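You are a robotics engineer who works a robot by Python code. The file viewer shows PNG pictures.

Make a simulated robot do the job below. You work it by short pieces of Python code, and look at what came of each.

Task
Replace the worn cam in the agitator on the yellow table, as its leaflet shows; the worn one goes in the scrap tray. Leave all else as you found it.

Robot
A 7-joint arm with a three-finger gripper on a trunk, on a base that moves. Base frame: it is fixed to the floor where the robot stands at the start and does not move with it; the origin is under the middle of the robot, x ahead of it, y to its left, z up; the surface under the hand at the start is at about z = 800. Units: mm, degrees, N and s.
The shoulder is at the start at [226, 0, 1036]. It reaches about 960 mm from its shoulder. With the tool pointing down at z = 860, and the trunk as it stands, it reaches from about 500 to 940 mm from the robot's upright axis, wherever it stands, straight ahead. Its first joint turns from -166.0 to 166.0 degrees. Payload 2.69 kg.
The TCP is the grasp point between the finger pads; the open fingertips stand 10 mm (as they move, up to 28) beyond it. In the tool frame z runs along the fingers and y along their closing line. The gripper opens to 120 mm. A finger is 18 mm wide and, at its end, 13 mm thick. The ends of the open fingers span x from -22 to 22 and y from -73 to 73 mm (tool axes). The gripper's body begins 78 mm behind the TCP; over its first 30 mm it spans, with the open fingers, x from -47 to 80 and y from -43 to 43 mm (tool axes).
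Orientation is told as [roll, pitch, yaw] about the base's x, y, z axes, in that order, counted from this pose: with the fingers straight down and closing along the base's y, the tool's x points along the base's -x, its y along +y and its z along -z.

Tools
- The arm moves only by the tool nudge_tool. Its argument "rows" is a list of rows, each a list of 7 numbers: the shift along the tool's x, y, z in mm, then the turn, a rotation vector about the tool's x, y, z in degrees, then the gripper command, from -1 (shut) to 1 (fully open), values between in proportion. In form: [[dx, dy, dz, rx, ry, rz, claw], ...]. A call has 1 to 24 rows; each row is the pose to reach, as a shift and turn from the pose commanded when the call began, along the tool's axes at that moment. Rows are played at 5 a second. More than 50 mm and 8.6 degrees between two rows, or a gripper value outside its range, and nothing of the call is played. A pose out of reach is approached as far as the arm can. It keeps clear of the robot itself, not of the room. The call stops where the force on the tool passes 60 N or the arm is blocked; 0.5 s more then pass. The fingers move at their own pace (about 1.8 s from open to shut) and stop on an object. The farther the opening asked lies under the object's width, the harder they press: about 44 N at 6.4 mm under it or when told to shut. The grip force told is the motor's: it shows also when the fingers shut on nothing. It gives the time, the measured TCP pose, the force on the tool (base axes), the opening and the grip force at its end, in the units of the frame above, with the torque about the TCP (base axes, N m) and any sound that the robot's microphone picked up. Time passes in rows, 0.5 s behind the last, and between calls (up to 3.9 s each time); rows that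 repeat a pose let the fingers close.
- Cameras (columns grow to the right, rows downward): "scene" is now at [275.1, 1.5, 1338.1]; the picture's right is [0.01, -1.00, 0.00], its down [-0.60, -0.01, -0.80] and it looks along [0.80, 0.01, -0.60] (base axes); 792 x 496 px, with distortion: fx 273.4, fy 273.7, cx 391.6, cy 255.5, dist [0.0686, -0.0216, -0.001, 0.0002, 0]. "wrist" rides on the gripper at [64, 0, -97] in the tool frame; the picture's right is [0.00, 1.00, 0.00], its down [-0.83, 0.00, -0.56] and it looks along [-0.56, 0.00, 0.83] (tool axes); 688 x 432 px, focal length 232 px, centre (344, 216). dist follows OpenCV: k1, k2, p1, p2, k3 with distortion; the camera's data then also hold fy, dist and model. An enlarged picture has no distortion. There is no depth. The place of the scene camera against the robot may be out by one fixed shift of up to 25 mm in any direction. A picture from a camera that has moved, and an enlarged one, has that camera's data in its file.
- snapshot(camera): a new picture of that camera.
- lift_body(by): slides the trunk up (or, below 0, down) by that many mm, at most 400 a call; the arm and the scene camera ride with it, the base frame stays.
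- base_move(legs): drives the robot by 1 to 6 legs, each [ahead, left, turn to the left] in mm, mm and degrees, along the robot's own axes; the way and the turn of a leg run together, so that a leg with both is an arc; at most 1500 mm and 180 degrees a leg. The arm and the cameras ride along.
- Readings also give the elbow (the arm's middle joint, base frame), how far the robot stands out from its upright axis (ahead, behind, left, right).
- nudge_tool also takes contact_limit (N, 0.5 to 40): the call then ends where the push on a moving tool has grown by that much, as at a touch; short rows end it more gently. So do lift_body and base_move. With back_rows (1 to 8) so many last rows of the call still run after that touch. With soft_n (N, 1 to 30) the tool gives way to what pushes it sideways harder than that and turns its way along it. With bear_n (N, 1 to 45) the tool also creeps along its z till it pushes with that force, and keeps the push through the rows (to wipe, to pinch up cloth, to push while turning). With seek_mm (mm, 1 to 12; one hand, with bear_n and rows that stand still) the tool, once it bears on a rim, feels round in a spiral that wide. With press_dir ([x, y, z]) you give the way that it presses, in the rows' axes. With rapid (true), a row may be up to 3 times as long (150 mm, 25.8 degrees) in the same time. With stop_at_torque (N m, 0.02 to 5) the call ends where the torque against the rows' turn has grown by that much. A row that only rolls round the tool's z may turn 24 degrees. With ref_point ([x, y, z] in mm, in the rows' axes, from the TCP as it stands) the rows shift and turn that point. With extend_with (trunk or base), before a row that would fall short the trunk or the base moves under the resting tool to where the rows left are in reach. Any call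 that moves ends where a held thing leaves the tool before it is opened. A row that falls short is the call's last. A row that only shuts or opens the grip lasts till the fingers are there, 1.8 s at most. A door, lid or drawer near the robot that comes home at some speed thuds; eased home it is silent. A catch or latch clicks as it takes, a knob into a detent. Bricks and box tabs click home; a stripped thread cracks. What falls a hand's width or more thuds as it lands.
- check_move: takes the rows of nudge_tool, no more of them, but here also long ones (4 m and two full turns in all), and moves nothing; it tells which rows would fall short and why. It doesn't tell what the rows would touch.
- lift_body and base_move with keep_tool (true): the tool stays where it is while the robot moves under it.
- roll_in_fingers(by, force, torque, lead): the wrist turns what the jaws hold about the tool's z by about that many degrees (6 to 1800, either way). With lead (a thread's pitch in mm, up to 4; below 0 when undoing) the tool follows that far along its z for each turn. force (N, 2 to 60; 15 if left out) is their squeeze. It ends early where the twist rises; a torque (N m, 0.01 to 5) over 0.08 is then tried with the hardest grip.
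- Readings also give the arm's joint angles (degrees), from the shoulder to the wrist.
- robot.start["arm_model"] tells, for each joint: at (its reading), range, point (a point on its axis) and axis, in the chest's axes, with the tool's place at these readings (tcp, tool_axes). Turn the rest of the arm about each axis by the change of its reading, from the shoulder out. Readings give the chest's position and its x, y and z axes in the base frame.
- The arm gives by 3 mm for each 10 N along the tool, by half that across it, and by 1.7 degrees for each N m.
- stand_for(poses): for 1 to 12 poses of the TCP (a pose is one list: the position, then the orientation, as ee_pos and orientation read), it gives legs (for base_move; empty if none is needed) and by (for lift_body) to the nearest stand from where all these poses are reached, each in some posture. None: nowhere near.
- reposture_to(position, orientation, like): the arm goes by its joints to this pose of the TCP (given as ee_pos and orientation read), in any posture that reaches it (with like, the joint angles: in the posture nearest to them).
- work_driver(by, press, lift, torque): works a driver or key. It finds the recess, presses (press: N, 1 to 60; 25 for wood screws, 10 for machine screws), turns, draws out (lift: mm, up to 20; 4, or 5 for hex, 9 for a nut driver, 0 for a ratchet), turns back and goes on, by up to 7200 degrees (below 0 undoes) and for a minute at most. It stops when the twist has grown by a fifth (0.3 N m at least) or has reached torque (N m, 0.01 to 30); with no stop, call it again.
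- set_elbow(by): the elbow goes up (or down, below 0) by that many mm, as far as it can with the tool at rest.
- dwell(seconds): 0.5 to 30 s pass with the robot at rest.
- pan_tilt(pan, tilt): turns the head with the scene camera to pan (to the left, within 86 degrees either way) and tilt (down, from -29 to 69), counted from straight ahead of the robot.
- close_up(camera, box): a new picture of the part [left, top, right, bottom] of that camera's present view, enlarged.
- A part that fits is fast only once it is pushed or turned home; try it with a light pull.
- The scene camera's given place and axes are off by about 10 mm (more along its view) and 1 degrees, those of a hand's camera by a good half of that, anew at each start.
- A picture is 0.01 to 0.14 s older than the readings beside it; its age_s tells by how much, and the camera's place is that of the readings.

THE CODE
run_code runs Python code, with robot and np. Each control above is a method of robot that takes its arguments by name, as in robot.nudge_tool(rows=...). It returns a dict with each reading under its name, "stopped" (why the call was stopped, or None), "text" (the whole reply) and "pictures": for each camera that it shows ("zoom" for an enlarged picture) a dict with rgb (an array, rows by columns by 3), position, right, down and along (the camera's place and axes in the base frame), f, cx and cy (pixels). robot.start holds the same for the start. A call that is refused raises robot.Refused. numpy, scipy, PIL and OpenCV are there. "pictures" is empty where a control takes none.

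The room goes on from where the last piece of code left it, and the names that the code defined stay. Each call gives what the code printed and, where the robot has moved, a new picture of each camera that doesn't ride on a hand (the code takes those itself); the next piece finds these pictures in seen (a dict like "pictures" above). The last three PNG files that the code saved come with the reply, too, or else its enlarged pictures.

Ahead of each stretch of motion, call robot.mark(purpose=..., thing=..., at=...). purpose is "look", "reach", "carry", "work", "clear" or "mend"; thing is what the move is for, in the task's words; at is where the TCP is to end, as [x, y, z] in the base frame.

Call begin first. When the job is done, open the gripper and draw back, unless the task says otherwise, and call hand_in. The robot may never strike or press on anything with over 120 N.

Request:
begin()

```text
The code runs in /workdir/runs/start0.
t: 0.0
ee_pos: [614.1, 183.6, 999.4]
orientation: [-0.1, 0.0, 0.0]
wrist_force: [0.1, 0.5, 0.4]
ft_torque: [-0.02, 0.02, -0.01]
width: 120.1
grasp_force: 0.1
joint angles: [-79.3, 96.5, 64.0, 109.2, 74.4, 112.0, 145.5]
elbow: [323.6, 345.8, 1093.6]
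trunk travel left (down, up): [-613.0, 0.0]
robot x, y, heading: [-2.5, -2.0, 0.2]
stands out: [665.0, 306.0, 409.0, 306.0]
chest position: [125.7, -0.1, 1035.2]
chest axes: [[1.0, 0.0, 0.0], [0.0, 1.0, 0.0], [0.0, 0.0, 1.0]]
head pan, tilt: [0.7, 36.9]
at 0 s; pictures: scene
```

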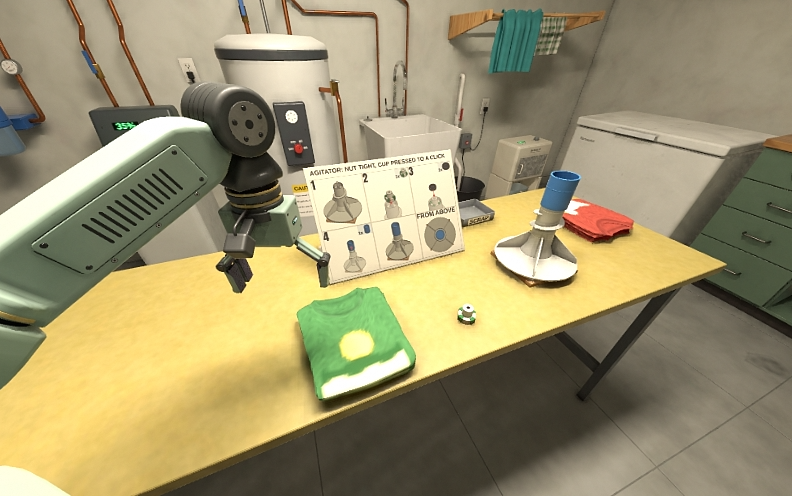

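```python
from PIL import Image
print(robot.start.keys())
print(robot.start['arm_model'])
def save(p,name,scale=1):
    im=Image.fromarray(p['rgb'])
    if scale!=1: im=im.resize((int(im.width*scale),int(im.height*scale)),Image.LANCZOS)
    im.save(name)
def zoom(cam,box,name):
    r=robot.close_up(camera=cam,box=box)
    p=r['pictures']['zoom']; save(p,name); return p
z1=zoom('scene',[295,140,475,290],'z1.png')
z2=zoom('scene',[480,160,620,300],'z2.png')
z3=zoom('scene',[435,290,500,335],'z3.png')
print({k:v for k,v in z1.items() if k!='rgb'}, z1['rgb'].shape)
print({k:v for k,v in robot.start['pictures']['scene'].items() if k!='rgb'})
```

```text
dict_keys(['stopped', 'text', 't', 'ee_pos', 'orientation', 'wrist_force', 'ft_torque', 'width', 'grasp_force', 'joint angles', 'elbow', 'trunk travel left (down, up)', 'robot x, y, heading', 'stands out', 'chest position', 'chest axes', 'head pan, tilt', 'pictures', 'arm_model'])
{'at': [-79.28, 96.47, 63.99, 109.19, 74.38, 111.99, 145.54], 'range': [[-164.0, 164.0], [-66.0, 124.0], [-147.0, 147.0], [2.0, 147.0], [-164.0, 164.0], [-115.0, 115.0], [-172.0, 172.0]], 'point': [[100.0, 0.0, 100.0], [100.0, 0.0, 0.0], [120.0, 105.4, 12.2], [197.3, 343.9, 56.0], [301.7, 313.4, 107.9], [488.9, 185.0, 199.6], [488.9, 185.0, 129.6]], 'axis': [[0.0, 0.0, -1.0], [0.9826, -0.186, 0.0], [0.1848, 0.9763, 0.1127], [0.4497, 0.018, -0.893], [0.7645, -0.5246, 0.3745], [0.5658, 0.8245, 0.0], [0.0, 0.0, -1.0]], 'slides': [False, False, False, False, False, False, False], 'tcp': [488.9, 185.0, -35.8], 'tool_axes': [[-1.0, 0.0, 0.0], [0.0, 1.0, 0.0], [0.0, 0.0, -1.0]]}
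{'position': array([ 275.1,    1.5, 1338.1]), 'right': array([ 0.0126, -0.9999,  0.    ]), 'down': array([-0.5997, -0.0075, -0.8002]), 'along': array([ 0.8001,  0.01  , -0.5998]), 'f': 918.0, 'cx': 417.7, 'cy': 382.6, 'age_s': 0.127} (498, 792, 3)
{'position': array([ 275.1,    1.5, 1338.1]), 'right': array([ 0.0126, -0.9999,  0.    ]), 'down': array([-0.5997, -0.0075, -0.8002]), 'along': array([ 0.8001,  0.01  , -0.5998]), 'f': 273.4, 'cx': 391.6, 'cy': 255.5, 'fy': 273.7, 'dist': array([ 0.0686, -0.0216, -0.001 ,  0.0002,  0.    ]), 'model': 'radial', 'age_s': 0.127}
at 0 s; pictures: z1.png, z2.png, z3.png
```

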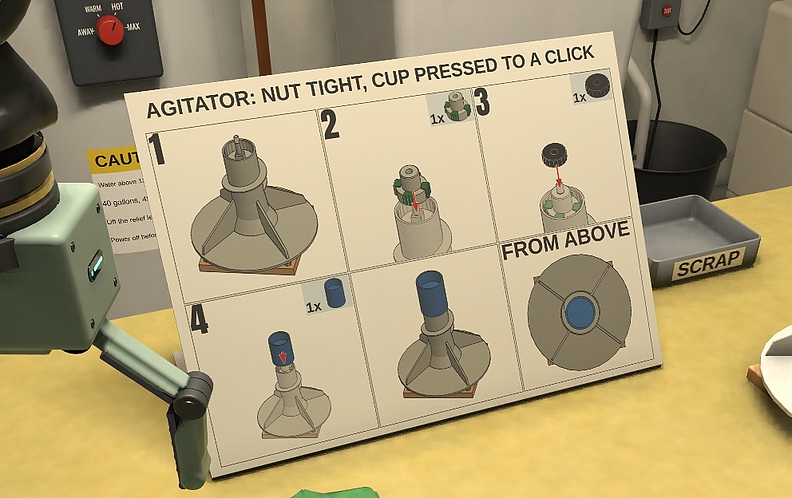

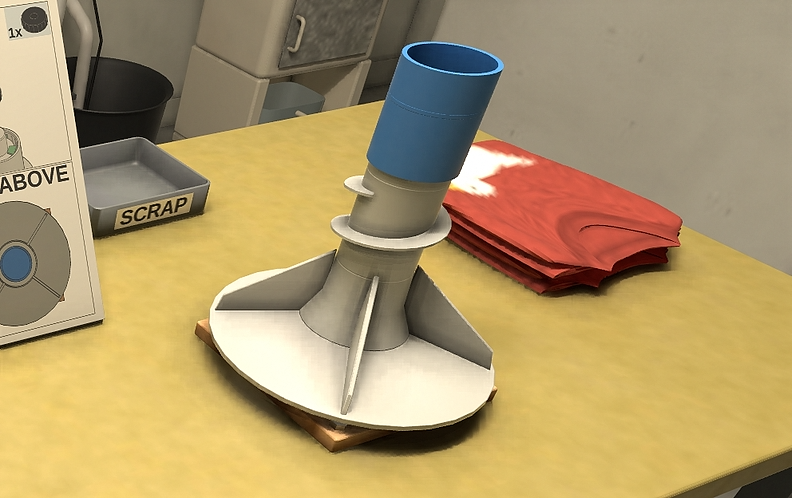

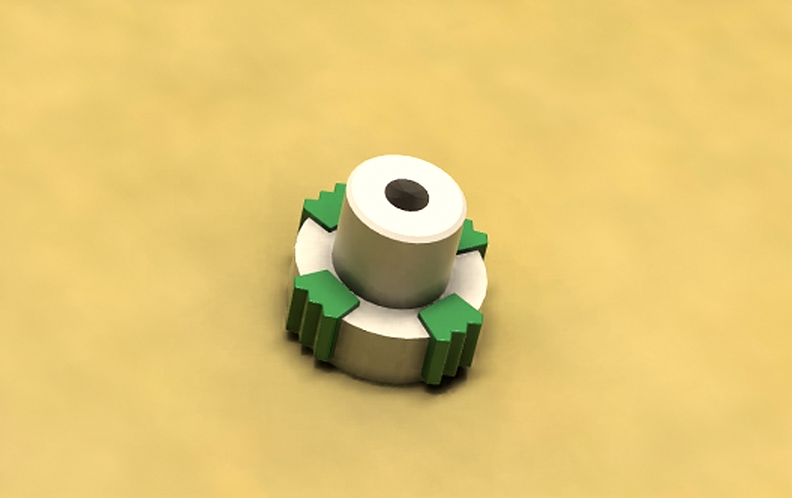

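```python
a=zoom('scene',[305,168,370,228],'z1.png')
b=zoom('scene',[360,160,420,225],'z2.png')
c=zoom('scene',[405,155,465,220],'z3.png')
```

```text
at 0 s; pictures: z1.png, z2.png, z3.png
```

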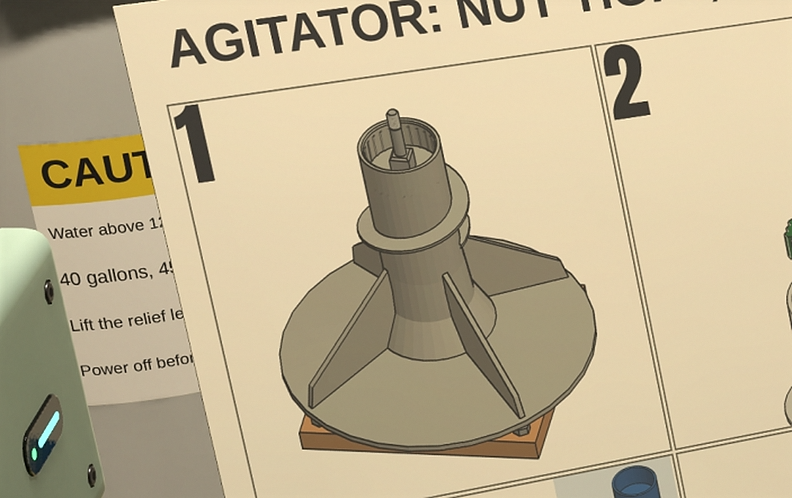

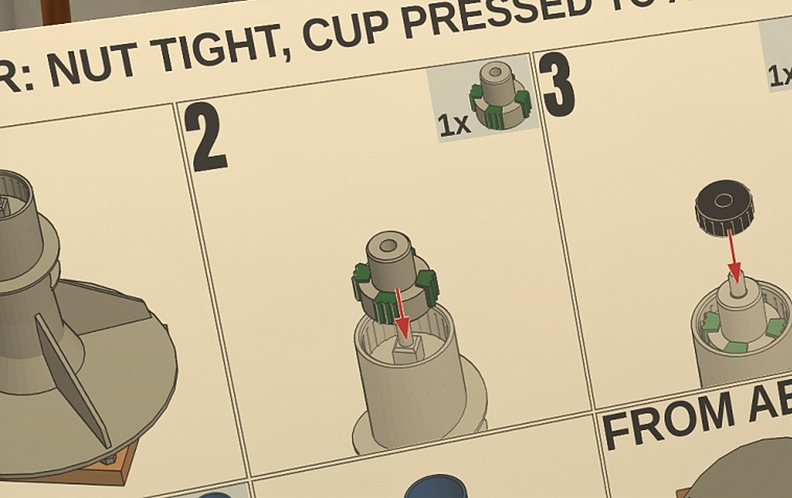

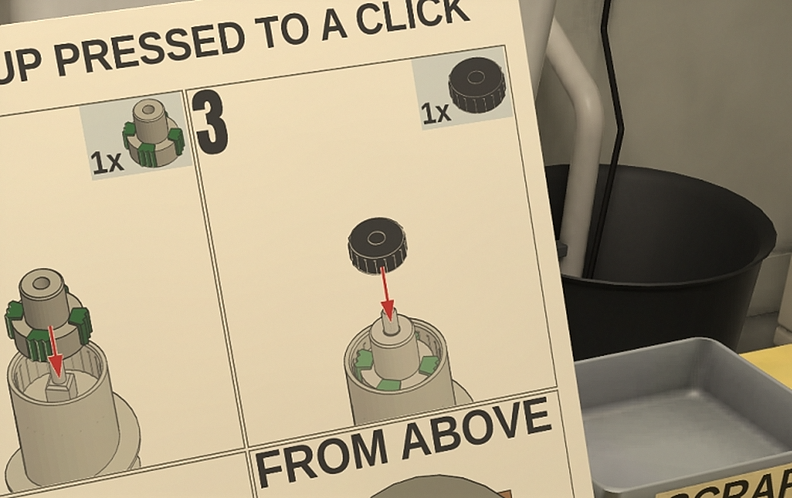

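```python
a=zoom('scene',[320,220,385,280],'z1.png')
b=zoom('scene',[372,212,425,272],'z2.png')
c=zoom('scene',[412,205,470,262],'z3.png')
```

```text
at 0 s; pictures: z1.png, z2.png, z3.png
```

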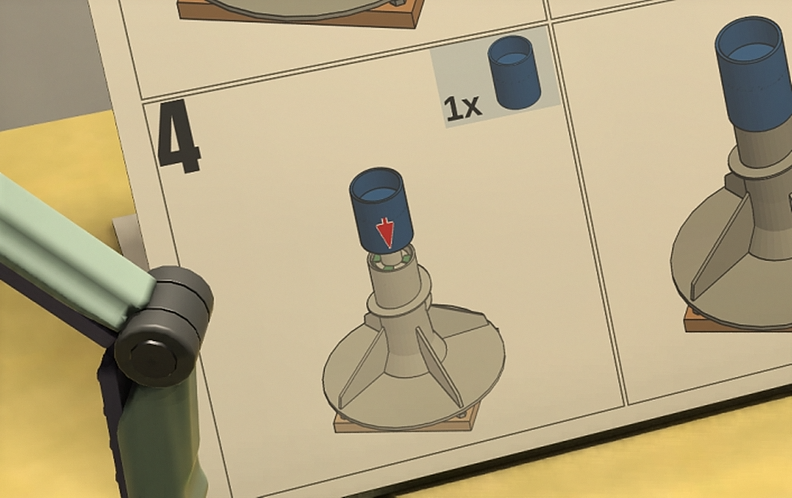

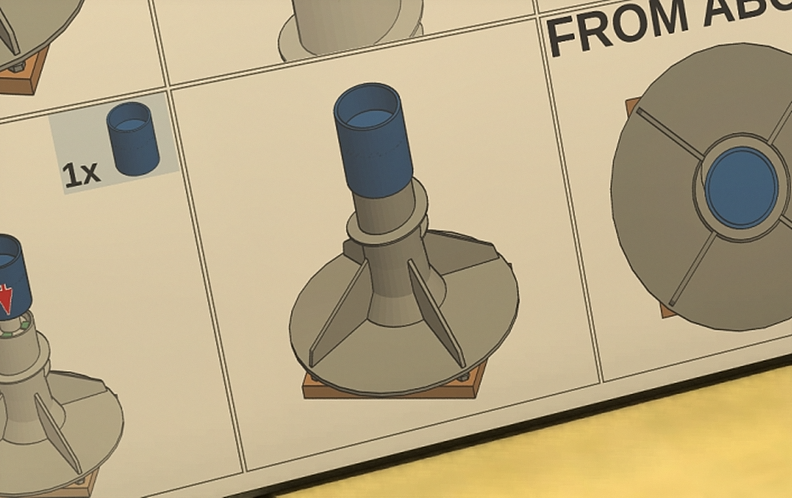

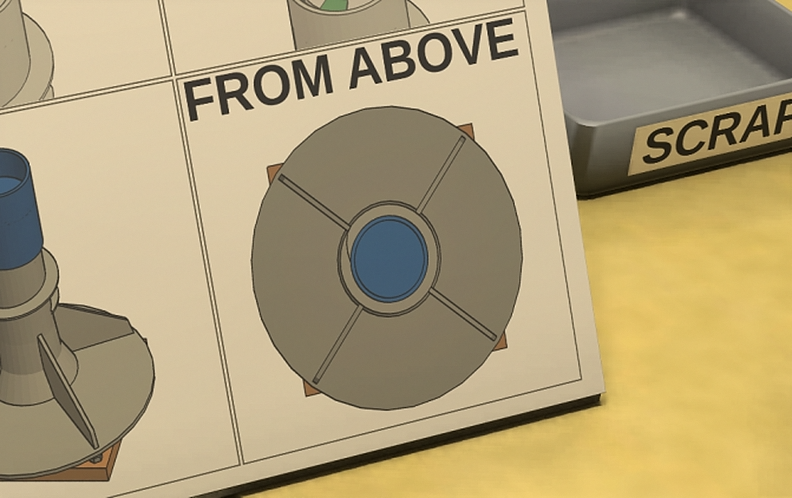

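```python
import cv2
from scipy.spatial.transform import Rotation as Rot
np.set_printoptions(precision=2,suppress=True)
def ray(p,u,v):
    if 'dist' in p and p['dist'] is not None:
        K=np.array([[p['f'],0,p['cx']],[0,p.get('fy',p['f']),p['cy']],[0,0,1]])
        x,y=cv2.undistortPoints(np.array([[[u,v]]],float),K,np.array(p['dist']))[0,0]
    else:
        x=(u-p['cx'])/p['f']; y=(v-p['cy'])/p['f']
    d=x*np.array(p['right'])+y*np.array(p['down'])+np.array(p['along'])
    return np.array(p['position']),d/np.linalg.norm(d)
def onz(p,u,v,z):
    o,d=ray(p,u,v); return o+d*(z-o[2])/d[2]
def proj(p,X):
    X=np.atleast_2d(X)-np.array(p['position'])
    c=np.stack([X@p['right'],X@p['down'],X@p['along']],1)
    if 'dist' in p and p['dist'] is not None:
        K=np.array([[p['f'],0,p['cx']],[0,p.get('fy',p['f']),p['cy']],[0,0,1]])
        return cv2.projectPoints(c,np.zeros(3),np.zeros(3),K,np.array(p['dist']))[0][:,0]
    return np.stack([p['cx']+p['f']*c[:,0]/c[:,2],p['cy']+p['f']*c[:,1]/c[:,2]],1)
S0=robot.start['pictures']['scene']
for n,(u,v) in dict(edge1=(150,491),edge2=(400,385),corner=(726,264),far1=(100,278),far2=(520,194),leafL=(331,281),leafR=(465,251),shirt1=(320,402),shirt2=(415,370),shirt3=(378,292),shirt4=(298,318),tray=(493,219),red1=(565,228),red2=(596,241),red3=(633,232)).items():
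    print(n,onz(S0,u,v,800))
print('cam base',onz(z3,385,325,800), onz(z3,390,268,815), onz(z3,406,195,840))
for u,v in [(210,310),(495,385),(345,420)]:print(onz(z2,u,v,830))
for u,v in [(195,335),(333,452),(497,402)]:print(onz(z2,u,v,800))
for z in (1000,1030,1060,1090):print(onz(z2,452,58,z),onz(z2,402,50,z),onz(z2,503,67,z))
for u,v in [(203,213),(98,237)]:print('tray',onz(z2,u,v,800))
for u,v in [(209,182),(140,136)]:print('tray',onz(z2,u,v,830))
w=robot.snapshot(camera='wrist'); W0=w['pictures']['wrist']; save(W0,'w.png',1.5)
print({k:v for k,v in W0.items() if k!='rgb'})
save(S0,'s.png',2)
```

```text
edge1 [402.82 363.37 800.  ]
edge2 [562.62 -11.64 800.  ]
corner [ 961.31 -990.16  800.  ]
far1 [875.02 835.1  800.  ]
far2 [1468.01 -570.63  800.  ]
leafL [867.06 185.21 800.  ]
leafR [1020.89 -234.17  800.  ]
shirt1 [529.3  140.19 800.  ]
shirt2 [594.59 -43.43 800.  ]
shirt3 [823.23  46.21 800.  ]
shirt4 [730.06 240.77 800.  ]
tray [1237.2  -386.08  800.  ]
red1 [1169.03 -626.21  800.  ]
red2 [1083.35 -686.53  800.  ]
red3 [1141.26 -843.52  800.  ]
cam base [ 730.47 -178.83  800.  ] [ 734.03 -178.24  815.  ] [ 732.84 -177.38  840.  ]
[1000.08 -318.96  830.  ]
[ 897.42 -519.13  830.  ]
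[ 853.18 -381.09  830.  ]
[1002.91 -312.81  800.  ]
[ 849.09 -379.2   800.  ]
[ 911.69 -539.97  800.  ]
[1164.56 -550.04 1000.  ] [1184.25 -512.91 1000.  ] [1143.15 -585.56 1000.  ]
[1085.64 -501.11 1030.  ] [1103.58 -467.26 1030.  ] [1066.12 -533.47 1030.  ]
[1006.71 -452.17 1060.  ] [1022.91 -421.62 1060.  ] [ 989.1  -481.38 1060.  ]
[ 927.79 -403.23 1090.  ] [ 942.24 -375.98 1090.  ] [ 912.08 -429.29 1090.  ]
tray [1227.88 -383.06  800.  ]
tray [1175.45 -258.06  800.  ]
tray [1242.96 -387.22  830.  ]
tray [1357.53 -338.5   830.  ]
{'position': array([ 552.5,  185.4, 1097.9]), 'right': array([-0.01,  1.  ,  0.  ]), 'down': array([0.83, 0.  , 0.56]), 'along': array([ 0.56,  0.  , -0.83]), 'f': 232.4, 'cx': 344.0, 'cy': 216.0, 'age_s': 0.131}
at 0 s; pictures: w.png, s.png
```

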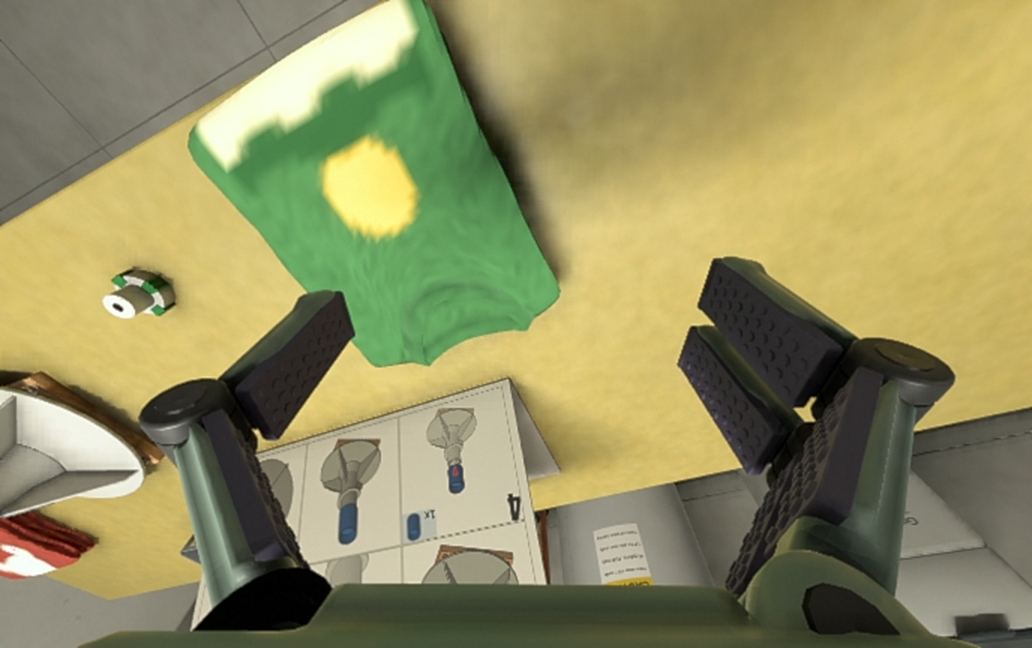

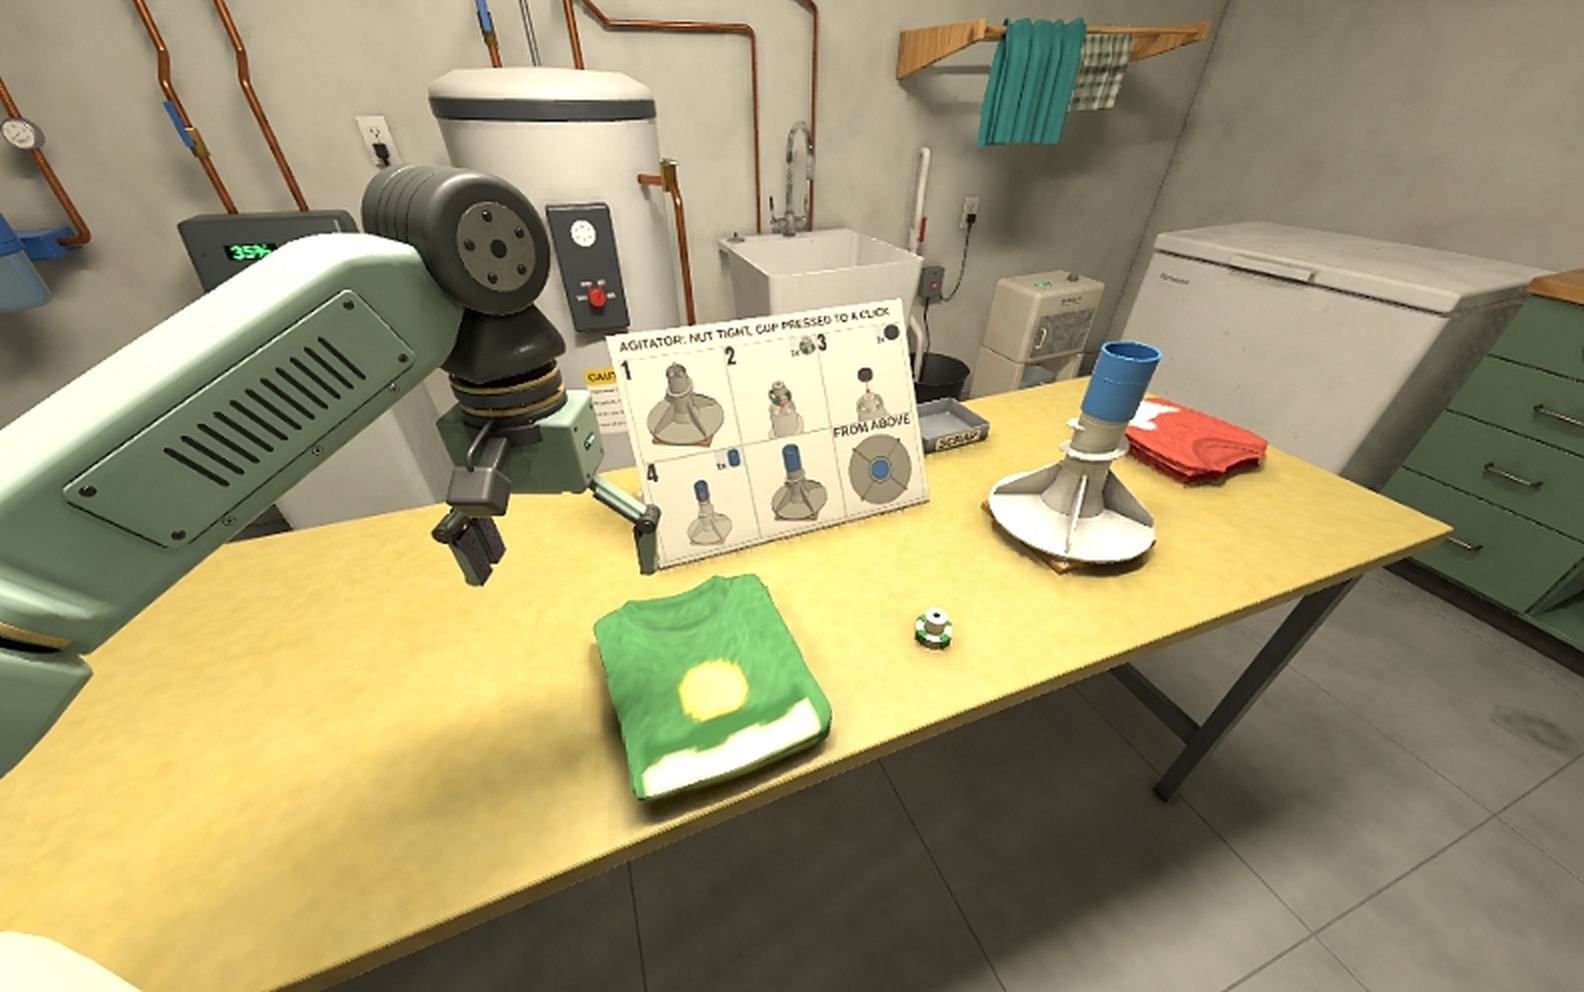

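```python
def tri(obs):
    A=np.zeros((3,3));b=np.zeros(3)
    for p,u,v in obs:
        o,d=ray(p,u,v);M=np.eye(3)-np.outer(d,d);A+=M;b+=M@o
    X=np.linalg.solve(A,b)
    return X,[np.linalg.norm(np.cross(X-ray(p,u,v)[0],ray(p,u,v)[1])) for p,u,v in obs]
wz=zoom('wrist',[50,165,140,225],'z1.png')
t1=zoom('scene',[445,190,505,235],'z2.png')
t2=zoom('scene',[525,165,595,240],'z3.png')
print('leg',onz(S0,582,398,0))
AM=robot.start['arm_model']
def fk(q,allp=False):
    R=np.eye(3);t=np.zeros(3);pts=[]
    for i in range(7):
        a=np.array(AM['axis'][i]);a=a/np.linalg.norm(a);p=np.array(AM['point'][i])
        pts.append(R@p+t)
        Ri=Rot.from_rotvec(a*np.radians(q[i]-AM['at'][i])).as_matrix()
        t=t+R@(p-Ri@p);R=R@Ri
    P=R@np.array(AM['tcp'])+t;Rt=R@np.array(AM['tool_axes']).T
    return (P,Rt,np.array(pts)) if allp else (P,Rt)
R0=np.array([[-1,0,0],[0,1,0],[0,0,-1.]])
def ori2R(o): return Rot.from_euler('xyz',o,degrees=True).as_matrix()@R0
def R2ori(R): return Rot.from_matrix(R@R0.T).as_euler('xyz',degrees=True)
print(fk(AM['at'],True))
for poses in ([[957,-426,1130,0,0,22]],[[957,-426,1150,0,0,22]],[[957,-426,1130,0,0,22],[957,-426,1000,0,0,22],[732,-178,825,0,0,22]],[[957,-426,1130,0,0,22],[957,-426,1000,0,0,22],[732,-178,825,0,0,22],[1250,-320,835,0,0,22]]):
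    try: print(robot.stand_for(poses=poses)['text'])
    except Exception as e: print(e)
```

```text
leg [ 952.08 -886.74    0.  ]
(array([488.9, 185. , -35.8]), array([[-1.,  0.,  0.],
       [ 0.,  1.,  0.],
       [ 0.,  0., -1.]]), array([[100. ,   0. , 100. ],
       [100. ,   0. ,   0. ],
       [120. , 105.4,  12.2],
       [197.3, 343.9,  56. ],
       [301.7, 313.4, 107.9],
       [488.9, 185. , 199.6],
       [488.9, 185. , 129.6]]))
legs: [[300.0, -225.0, 0.0]]
by: 0.0
legs: [[375.0, -150.0, 0.0]]
by: 0.0
legs: [[300.0, -375.0, 0.0]]
by: 0.0
legs: [[450.0, -450.0, 0.0]]
by: 0.0
at 0 s; pictures: scene, z1.png, z2.png, z3.png
```

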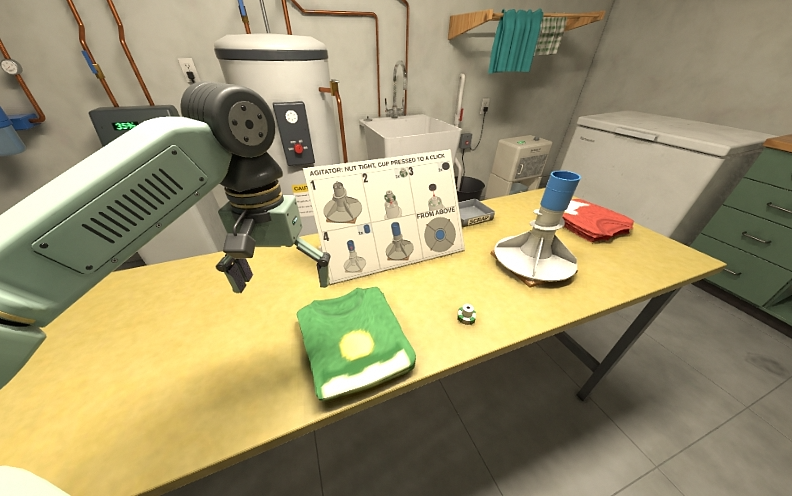

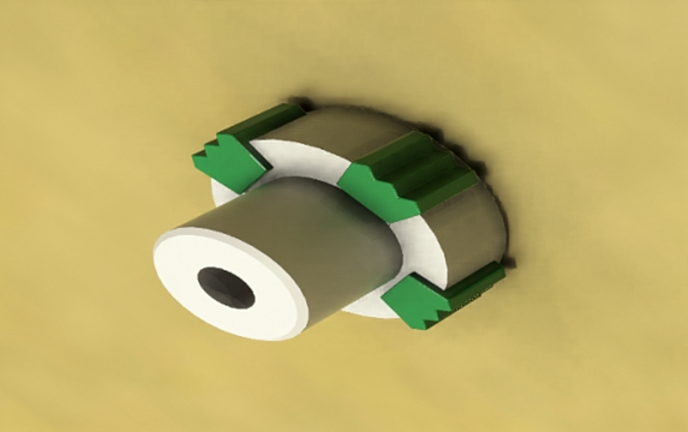

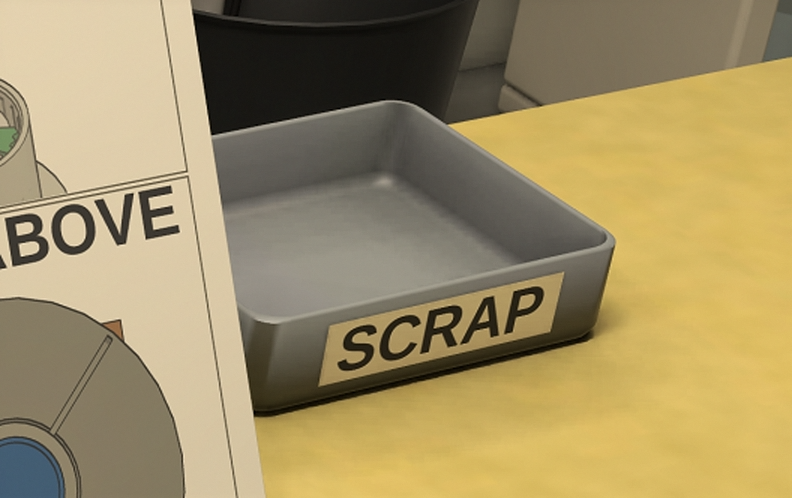

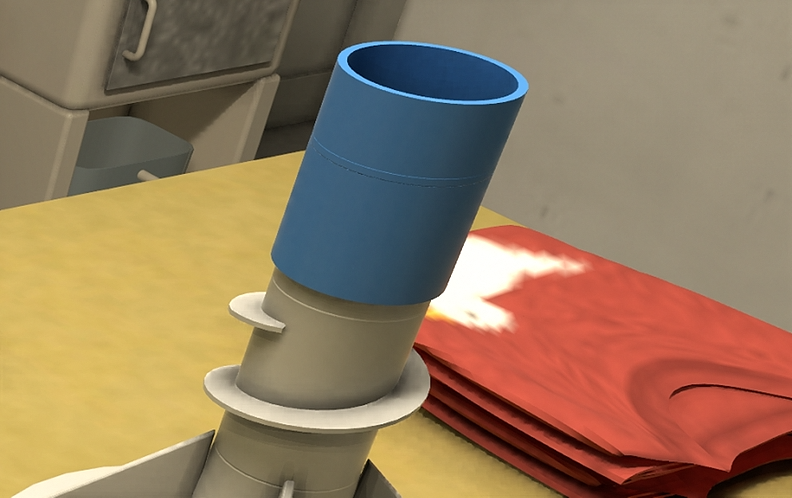

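```python
print('cam top',tri([(z3,406,195),(wz,227,288)]))
print('wrist only',onz(wz,227,288,840), onz(wz,227,288,845))
print('tray',onz(t1,600,337,800),onz(t1,255,416,800))
for z in (830,835,840):print(onz(t1,614,236,z),onz(t1,260,321,z),onz(t1,395,100,z))
# cup
def atdist(p,u,v,xy):
    o,d=ray(p,u,v); h=np.array(xy)-o[:2]; s=np.linalg.norm(h)/np.linalg.norm(d[:2]); return o+d*s
for u,v in [(433,73),(337,57),(529,88),(272,257),(446,288)]: print(atdist(t2,u,v,(957,-426)))
print('leaflet top',atdist(S0,451,150,(1100,-200)))
from scipy.optimize import least_squares
rng=np.array(AM['range'])
def ik(P,R,q0,w=0.02,elb=None):
    def f(q):
        p,r,pts=fk(q,True)
        res=[(p-P),Rot.from_matrix(r@R.T).as_rotvec()*300,(q-q0)*w]
        if elb is not None: res.append([(pts[3][2]-elb)*0.05])
        return np.concatenate(res)
    s=least_squares(f,np.clip(q0,rng[:,0]+1,rng[:,1]-1),bounds=(rng[:,0],rng[:,1]))
    return s.x,np.linalg.norm(s.fun[:6])
def tochest(P,o,base):
    bx,by,h=base;Rb=Rot.from_euler('z',h,degrees=True).as_matrix()
    c=np.array([bx,by,0])+Rb@np.array([128,2,1035.2])
    return Rb.T@(np.array(P)-c),Rb.T@ori2R(o),Rb,c
N=np.array([0.924,0.381]);T=np.array([-0.381,0.924])
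def nt(n,t): return n*N+t*T
for n,t,h in [(150,-600,22),(150,-750,22),(150,-900,22),(150,-500,10),(170,-600,5),(170,-750,22)]:
    b=(*nt(n,t),h);print('stand',n,t,h,np.round(b))
    for P,o in [([957,-426,1055],[0,0,h]),([957,-426,1125],[0,0,h]),([957,-426,1000],[0,0,h]),([732,-178,830],[0,0,h]),([1245,-315,840],[0,0,h]),([1245,-315,840],[0,-20,h])]:
        p,r,Rb,c=tochest(P,o,b);q,e=ik(p,r,np.array(AM['at']))
        print('   ',P,o,q.round(),round(e,1),(Rb@fk(q,True)[2][3]+c).round())
```

```text
cam top (array([ 724.03, -174.43,  835.04]), [np.float64(10.100655186386563), np.float64(10.100655186386659)])
wrist only [ 709.83 -156.28  840.  ] [ 706.78 -149.65  845.  ]
tray [1226.12 -385.19  800.  ] [1170.46 -252.46  800.  ]
[1245.13 -388.87  830.  ] [1182.54 -251.86  830.  ] [1354.82 -336.66  830.  ]
[1235.58 -385.03  835.  ] [1173.61 -249.37  835.  ] [1344.2  -333.33  835.  ]
[1226.03 -381.18  840.  ] [1164.68 -246.88  840.  ] [1333.57 -330.    840.  ]
[ 958.74 -423.21 1077.74]
[ 975.65 -394.69 1077.46]
[ 941.49 -449.8  1078.78]
[ 974.8  -396.19  993.33]
[ 941.41 -449.92  996.76]
leaflet top [1108.48 -161.43 1099.2 ]
stand 150 -600 22 [ 367. -497.   22.]
    [957, -426, 1055] [0, 0, 22] [-42. 118.  66. 113.  55.  98. 101.] 0.0 [ 742. -144. 1218.]
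    [957, -426, 1125] [0, 0, 22] [-42. 124.  62. 104.  49. 104. 104.] 0.0 [ 733. -164. 1250.]
    [957, -426, 1000] [0, 0, 22] [-41. 112.  70. 118.  61.  96.  97.] 0.0 [ 756. -130. 1179.]
    [732, -178, 830] [0, 0, 22] [-106.   81.   81.  146.   87.  103.  141.] 0.0 [ 386. -107.  985.]
    [1245, -315, 840] [0, 0, 22] [-13.  90.  83.  53.  94.  96. 139.] 0.0 [ 894. -234. 1041.]
    [1245, -315, 840] [0, -20, 22] [-24.  88.  83.  80. 110.  85. 124.] 0.0 [ 853. -175. 1025.]
stand 150 -750 22 [ 424. -636.   22.]
    [957, -426, 1055] [0, 0, 22] [-65. 111.  59. 119.  56. 105. 116.] 0.0 [ 681. -220. 1180.]
    [957, -426, 1125] [0, 0, 22] [-65. 117.  55. 109.  50. 109. 120.] 0.0 [ 680. -241. 1220.]
    [957, -426, 1000] [0, 0, 22] [-65. 105.  64. 124.  62. 102. 114.] 0.0 [ 684. -207. 1144.]
    [732, -178, 830] [0, 0, 22] [-116.   81.   81.  127.   91.  103.  169.] 0.0 [ 395. -283.  987.]
    [1245, -315, 840] [0, 0, 22] [-30.  90.  82.  62.  94.  96. 148.] 0.0 [ 886. -288. 1037.]
    [1245, -315, 840] [0, -20, 22] [-42.  86.  82.  86. 108.  83. 136.] 0.0 [ 826. -242. 1017.]
stand 150 -900 22 [ 482. -774.   22.]
    [957, -426, 1055] [0, 0, 22] [-81. 102.  56. 114.  63. 114. 137.] 0.0 [ 645. -341. 1128.]
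    [957, -426, 1125] [0, 0, 22] [-82. 112.  54. 105.  56. 115. 142.] 0.0 [ 644. -364. 1190.]
    [957, -426, 1000] [0, 0, 22] [-82.  97.  61. 120.  69. 111. 136.] 0.0 [ 636. -335. 1095.]
    [732, -178, 830] [0, 0, 22] [-114.   98.   92.  112.   90.   86.  172.] 75.3 [ 462. -413. 1086.]
    [1245, -315, 840] [0, 0, 22] [-40.  90.  82.  57.  94.  96. 164.] 0.0 [ 892. -386. 1039.]
    [1245, -315, 840] [0, -20, 22] [-54.  86.  81.  82. 105.  80. 153.] 0.0 [ 812. -347. 1013.]
stand 150 -500 10 [ 329. -405.   10.]
    [957, -426, 1055] [0, 0, 10] [-43. 114.  67. 108.  59. 102. 106.] 0.0 [ 775. -128. 1197.]
    [957, -426, 1125] [0, 0, 10] [-42. 122.  64.  99.  53. 107. 110.] 0.0 [ 762. -147. 1237.]
    [957, -426, 1000] [0, 0, 10] [-42. 108.  70. 113.  65. 100. 104.] 0.0 [ 786. -116. 1159.]
    [732, -178, 830] [0, 0, 10] [-108.   82.   81.  147.   85.  102.  141.] 10.2 [415. -32. 990.]
    [1245, -315, 840] [0, 0, 10] [-16.  91.  83.  44.  94.  95. 152.] 0.0 [ 893. -238. 1044.]
    [1245, -315, 840] [0, -20, 10] [-30.  88.  83.  75. 108.  82. 135.] 0.0 [ 850. -156. 1025.]
stand 170 -600 5 [ 386. -490.    5.]
    [957, -426, 1055] [0, 0, 5] [-67. 110.  59. 118.  57. 106. 119.] 0.0 [ 742. -159. 1173.]
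    [957, -426, 1125] [0, 0, 5] [-67. 116.  54. 109.  51. 111. 122.] 0.0 [ 738. -179. 1213.]
    [957, -426, 1000] [0, 0, 5] [-67. 104.  63. 124.  63. 103. 117.] 0.0 [ 747. -148. 1137.]
    [732, -178, 830] [0, 0, 5] [-131.   78.   79.  140.   90.  106.  172.] 0.3 [ 385. -195.  966.]
    [1245, -315, 840] [0, 0, 5] [-40.  89.  82.  63.  94.  97. 157.] 0.0 [ 893. -239. 1037.]
    [1245, -315, 840] [0, -20, 5] [-53.  85.  81.  87. 106.  82. 147.] 0.0 [ 834. -183. 1012.]
stand 170 -750 22 [ 443. -628.   22.]
    [957, -426, 1055] [0, 0, 22] [-68. 111.  57. 122.  54. 104. 115.] 0.0 [ 685. -213. 1184.]
    [957, -426, 1125] [0, 0, 22] [-68. 118.  52. 112.  48. 109. 118.] 0.0 [ 683. -233. 1223.]
    [957, -426, 1000] [0, 0, 22] [-67. 106.  62. 128.  60. 101. 113.] 0.0 [ 689. -199. 1149.]
    [732, -178, 830] [0, 0, 22] [-119.   81.   80.  129.   91.  103.  171.] 0.0 [ 398. -290.  984.]
    [1245, -315, 840] [0, 0, 22] [-33.  89.  82.  69.  94.  97. 145.] 0.0 [ 889. -266. 1034.]
    [1245, -315, 840] [0, -20, 22] [-44.  86.  82.  91. 109.  84. 133.] 0.0 [ 832. -227. 1013.]
at 0 s; pictures: none, as the robot has not moved
```

```python
robot.mark(purpose='look',thing='floor on the way to the agitator',at=[614,184,999])
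r=robot.pan_tilt(pan=-50,tilt=52);print(r['text'])
```

```text
t: 1.6
ee_pos: [614.1, 183.6, 999.4]
orientation: [-0.1, 0.0, 0.0]
wrist_force: [0.1, -0.1, 0.5]
ft_torque: [0.04, 0.0, 0.0]
width: 120.1
grasp_force: 0.1
joint angles: [-79.3, 96.5, 64.0, 109.2, 74.4, 112.0, 145.5]
elbow: [323.6, 345.8, 1093.6]
trunk travel left (down, up): [-613.0, 0.0]
robot x, y, heading: [-2.5, -2.0, 0.2]
stands out: [665.0, 306.0, 409.0, 306.0]
chest position: [125.7, -0.1, 1035.2]
chest axes: [[1.0, 0.0, 0.0], [0.0, 1.0, 0.0], [0.0, 0.0, 1.0]]
head pan, tilt: [-50.0, 52.1]
at 2 s; pictures: scene
```

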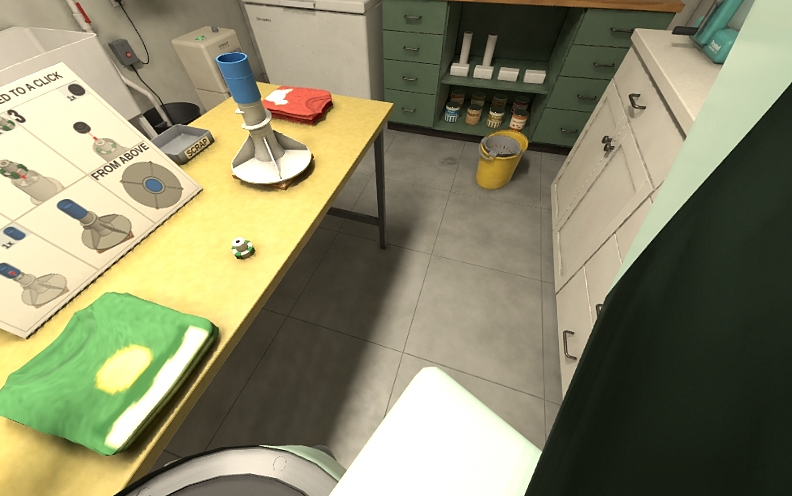

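```python
S1=seen['scene']
def tont(X): return np.array([X[:2]@N,X[:2]@T,X[2]])
for n,(u,v,z) in dict(cab1=(553,187,0),cab2=(556,300,0),cab3=(561,395,0),ctop=(632,35,900),ctop2=(685,132,900),bucket=(492,188,0),leg=(383,249,0),edge=(392,104,800),edge2=(130,482,800),cam=(241,243,840),leafR=(202,189,800),leafL=(25,337,800)).items():
    X=onz(S1,u,v,z);print(n,X,tont(X))
print({k:v for k,v in S1.items() if k!='rgb'})
s1a=zoom('scene',[150,40,330,200],'z1.png')
s1b=zoom('scene',[215,228,270,268],'z2.png')
```

```text
cab1 [  377.24 -2100.74     0.  ] [ -451.81 -2084.81     0.  ]
cab2 [   18.21 -1186.51     0.  ] [ -435.23 -1103.27     0.  ]
cab3 [-157.88 -744.22    0.  ] [-429.43 -627.51    0.  ]
ctop [  401.96 -1949.71   900.  ] [ -371.43 -1954.68   900.  ]
ctop2 [   88.36 -1151.12   900.  ] [ -356.93 -1097.3    900.  ]
bucket [  711.67 -1817.51     0.  ] [  -34.89 -1950.53     0.  ]
leg [ 948.14 -862.19    0.  ] [  547.59 -1157.9      0.  ]
edge [ 966.85 -969.54  800.  ] [  523.97 -1264.23   800.  ]
edge2 [496.71 159.44 800.  ] [519.71 -41.92 800.  ]
cam [ 732.05 -168.8   840.  ] [ 612.1  -434.89  840.  ]
leafR [1033.62 -218.8   800.  ] [ 871.7  -595.98  800.  ]
leafL [867.55 197.84 800.  ] [ 876.99 -147.73  800.  ]
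{'position': array([ 220. ,  -76.4, 1308.8]), 'right': array([-0.77, -0.64,  0.  ]), 'down': array([-0.51,  0.6 , -0.61]), 'along': array([ 0.39, -0.47, -0.79]), 'f': 273.4, 'cx': 391.6, 'cy': 255.5, 'fy': 273.7, 'dist': array([ 0.07, -0.02, -0.  ,  0.  ,  0.  ]), 'model': 'radial', 'age_s': 0.124}
at 2 s; pictures: z1.png, z2.png
```

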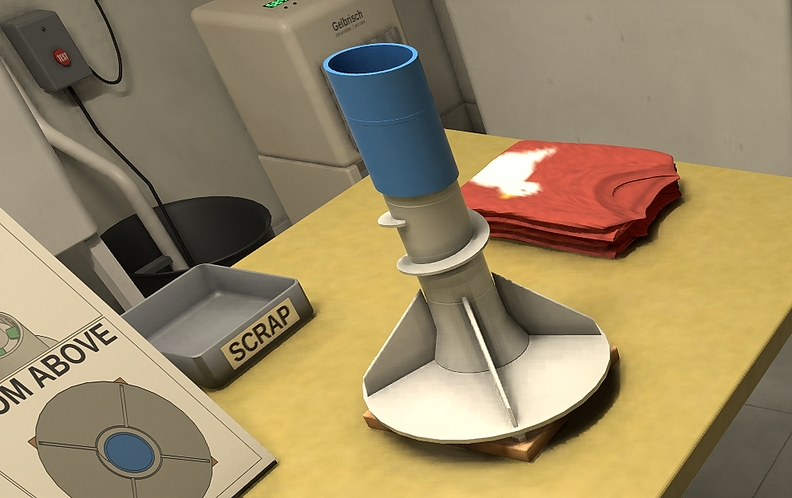

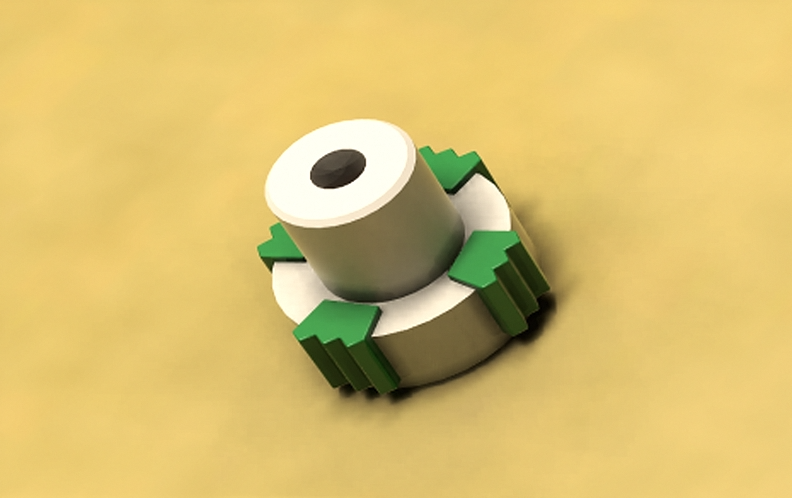

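```python
tgt=nt(150,-720)-np.array([-2.5,-2.0]); th=np.radians(22.2)
tgt=Rot.from_euler('z',-0.2,degrees=True).as_matrix()[:2,:2]@tgt
V=np.array([[np.sin(th),-(1-np.cos(th))],[1-np.cos(th),np.sin(th)]])/th
al=np.linalg.solve(V,tgt);print(tgt,al)
hp=nt(150+616,-720+184)
robot.mark(purpose='reach',thing='agitator',at=[float(hp[0]),float(hp[1]),999])
r=robot.base_move(legs=[[float(al[0]),float(al[1]),22.2]]);print(r['text'])
r=robot.pan_tilt(pan=0,tilt=42);print(r['text'])
W1=robot.snapshot(camera='wrist')['pictures']['wrist'];save(W1,'w.png',1.5)
```

```text
[ 413.3  -607.58] [ 290.41 -680.03]
t: 7.2
ee_pos: [910.1, -186.3, 1000.6]
orientation: [0.0, 0.0, 21.8]
wrist_force: [-0.5, -0.3, 0.0]
ft_torque: [0.01, -0.02, 0.0]
width: 120.1
grasp_force: 0.1
joint angles: [-79.3, 96.5, 64.0, 109.2, 74.4, 112.0, 145.5]
elbow: [581.5, -147.3, 1091.7]
trunk travel left (down, up): [-613.0, 0.0]
robot x, y, heading: [407.5, -587.7, 21.9]
stands out: [665.0, 306.0, 410.0, 306.0]
chest position: [525.5, -540.4, 1036.6]
chest axes: [[0.9282, 0.3721, 0.0002], [-0.3721, 0.9282, -0.0003], [-0.0003, 0.0002, 1.0]]
head pan, tilt: [-50.0, 52.1]
t: 8.7
ee_pos: [910.5, -186.6, 1000.5]
orientation: [0.0, 0.0, 21.7]
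wrist_force: [0.3, -0.3, 0.0]
ft_torque: [0.0, -0.01, 0.0]
width: 120.1
grasp_force: 0.0
joint angles: [-79.3, 96.5, 64.0, 109.2, 74.4, 112.0, 145.5]
elbow: [581.5, -147.3, 1091.7]
trunk travel left (down, up): [-613.0, 0.0]
robot x, y, heading: [407.6, -587.8, 21.9]
stands out: [665.0, 306.0, 409.0, 306.0]
chest position: [525.9, -540.7, 1036.6]
chest axes: [[0.9282, 0.3721, 0.0], [-0.3721, 0.9282, 0.0], [0.0, 0.0, 1.0]]
head pan, tilt: [-0.1, 42.1]
at 9 s; pictures: scene, w.png
```

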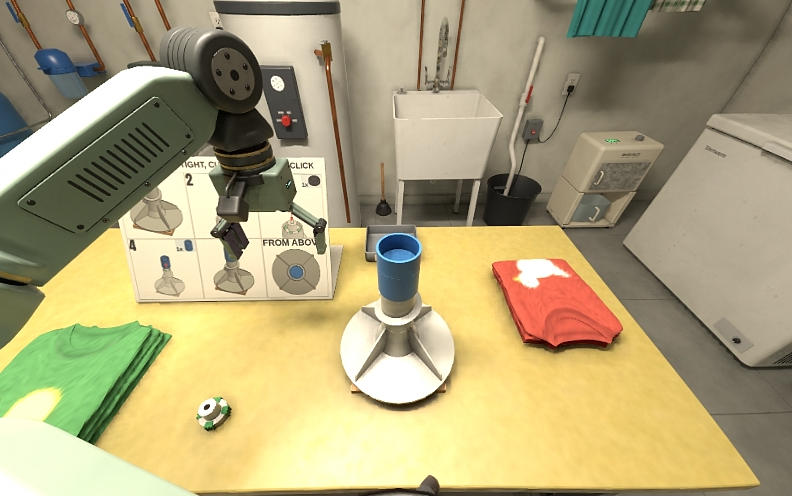

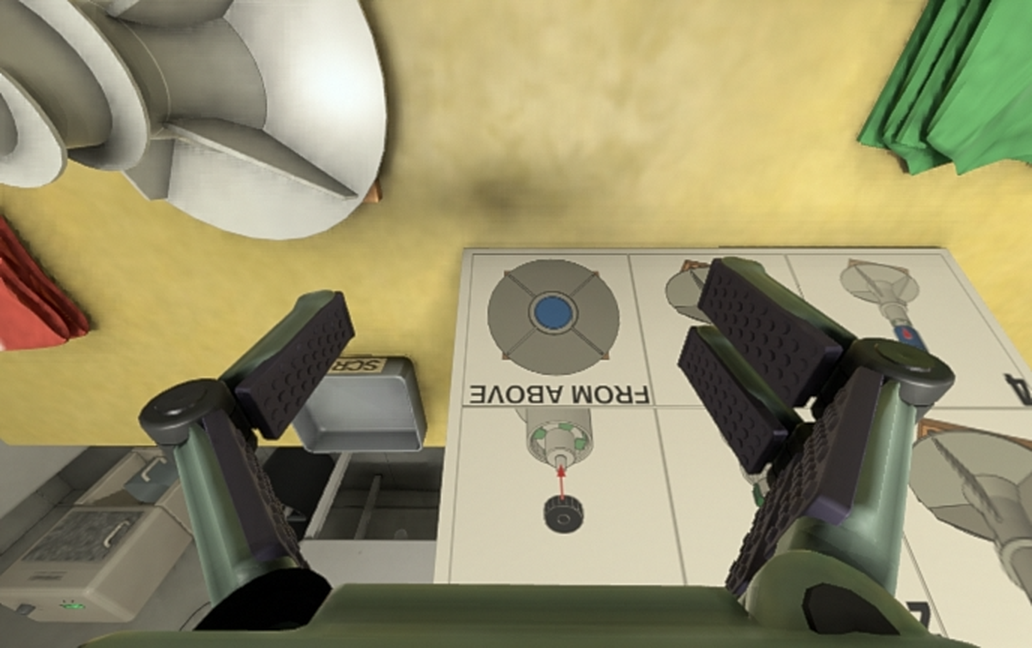

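```python
S2=seen['scene']; last=r
print({k:v for k,v in S2.items() if k!='rgb'})
c2=zoom('scene',[335,225,465,325],'z1.png')
h2=zoom('scene',[205,160,345,265],'z2.png')
n2=zoom('scene',[175,388,255,438],'z3.png')
a2=robot.close_up(camera='scene',box=[310,285,490,415])['pictures']['zoom']
print({k:v for k,v in c2.items() if k!='rgb'})
```

```text
{'position': array([ 659.1, -486.8, 1327.5]), 'right': array([ 0.37, -0.93,  0.  ]), 'down': array([-0.62, -0.25, -0.74]), 'along': array([ 0.69,  0.27, -0.67]), 'f': 273.4, 'cx': 391.6, 'cy': 255.5, 'fy': 273.7, 'dist': array([ 0.07, -0.02, -0.  ,  0.  ,  0.  ]), 'model': 'radial', 'age_s': 0.126}
{'position': array([ 659.1, -486.8, 1327.5]), 'right': array([ 0.37, -0.93,  0.  ]), 'down': array([-0.62, -0.25, -0.74]), 'along': array([ 0.69,  0.27, -0.67]), 'f': 1367.7, 'cx': 354.5, 'cy': 152.2, 'age_s': 0.126}
at 9 s; pictures: z1.png, z2.png, z3.png
```

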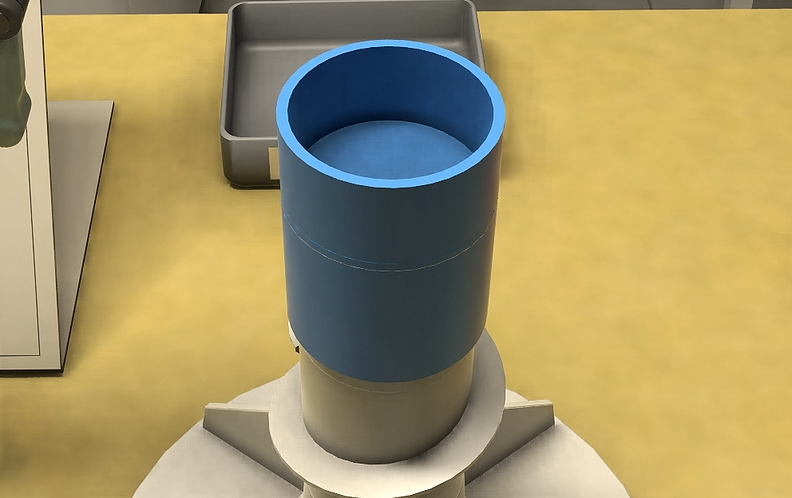

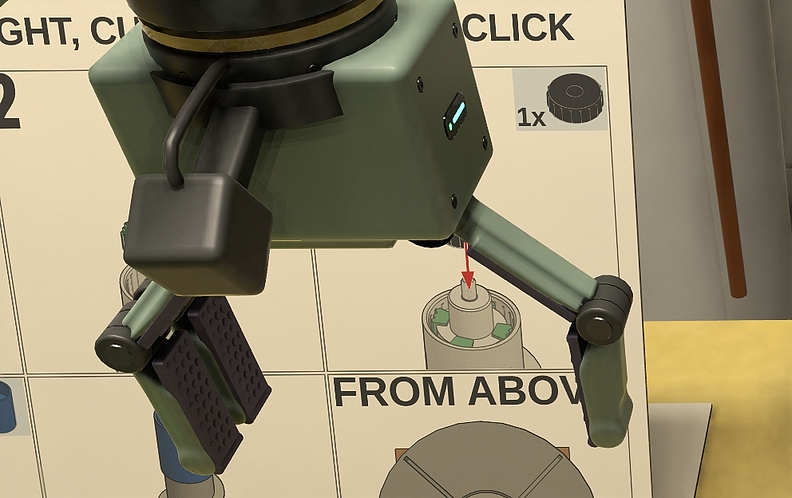

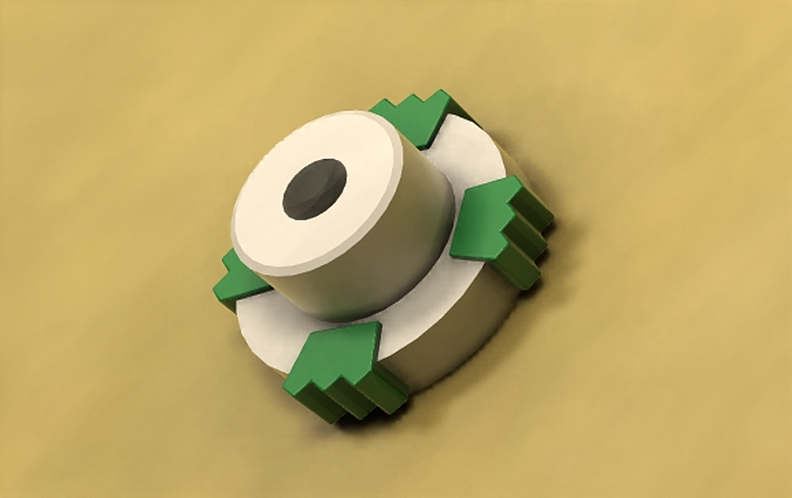

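```python
H=21.9
Fv=np.array([np.cos(np.radians(H)),np.sin(np.radians(H)),0]);Lv=np.array([-Fv[1],Fv[0],0]);Zv=np.array([0,0,1.])
def fitcirc(obs,x0,fix={}):
    # obs: list of (pic, pts); horizontal circle cx,cy,z,r
    names=['x','y','z','r'];free=[i for i in range(4) if names[i] not in fix]
    def full(v):
        x=np.array(x0,float);x[free]=v
        for k in fix:x[names.index(k)]=fix[k]
        return x
    def f(v):
        x=full(v);res=[]
        for p,pts in obs:
            for u,w in pts:
                X=onz(p,u,w,x[2]);res.append(np.hypot(X[0]-x[0],X[1]-x[1])-x[3])
        return res
    s=least_squares(f,np.array(x0,float)[free]);return full(s.x),float(np.sqrt(np.mean(s.fun**2)))
rim2=[(276,110),(506,112),(391,40),(391,188),(310,59),(471,60),(309,165),(473,165)]
for z in (1065,1070,1075,1080): print(fitcirc([(c2,rim2)],[957,-426,z,32],{'z':z}))
save(a2,'z1.png')
print('cam',tri([(z3,406,195),(n2,315,189),(s1b,338,168)]))
print('cup',tri([(t2,433,72),(c2,391,112),(s1a,371,60)]))
print('finger tip pad corners')
# wrist picture points of pads, assuming pad faces at y=+-60
Rt=ori2R(last['orientation']);Pt=np.array(last['ee_pos'])
def totool(X,r): return ori2R(r['orientation']).T@(np.array(X)-np.array(r['ee_pos']))
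def ontooly(p,u,v,y,r):
    o,d=ray(p,u,v);o=totool(o,r);d=ori2R(r['orientation']).T@d
    return o+d*(y-o[1])/d[1]
for u,v,y in [(716,258,60),(698,303,60),(692,326,60),(678,364,60),(342,291,-60),(355,334,-60)]:
    print(ontooly(W1,u/1.5,v/1.5,y,last))
print('scene')
for u,v,y in [(222,473,60),(243,438,60),(251,423,60),(272,390,60)]:
    print(ontooly(h2,u,v,y,last))
def tw(X,r): return np.array(r['ee_pos'])+ori2R(r['orientation'])@np.array(X)
print(proj(h2,[tw([22,60,10],last),tw([4,60,10],last),tw([-4,60,10],last),tw([-22,60,10],last),tw([9,-60,10],last),tw([9,-73,10],last)]))
wf=zoom('wrist',[430,150,660,330],'z2.png');wf2=zoom('wrist',[80,170,280,320],'z3.png')
```

```text
(array([ 950.87, -382.02, 1065.  ,   34.01]), 0.2902266650520063)
(array([ 945.32, -384.01, 1070.  ,   33.36]), 0.2846985380986376)
(array([ 939.76, -386.01, 1075.  ,   32.72]), 0.2791704111452678)
(array([ 934.2 , -388.  , 1080.  ,   32.07]), 0.2736422841919147)
cam (array([ 708.29, -164.59,  868.41]), [np.float64(3.0040322467121015), np.float64(0.5603708123027725), np.float64(3.2150991002189517)])
cup (array([ 917.65, -393.51, 1093.39]), [np.float64(3.570921745383681), np.float64(0.5720071930602869), np.float64(3.9065813711432504)])
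finger tip pad corners
[21.19 60.   -1.75]
[ 5.23 60.   -0.54]
[-2.98 60.   -1.58]
[-19.81  60.    -1.12]
[  2.16 -60.    11.8 ]
[-16.42 -60.    11.69]
scene
[ 17.51  60.   -22.1 ]
[ -0.53  60.   -22.08]
[ -8.09  60.   -22.52]
[-27.23  60.   -21.97]
[[250.13 547.82]
 [269.48 512.12]
 [277.74 496.88]
 [295.6  463.92]
 [595.45 521.96]
 [631.34 521.98]]
at 9 s; pictures: z1.png, z2.png, z3.png
```

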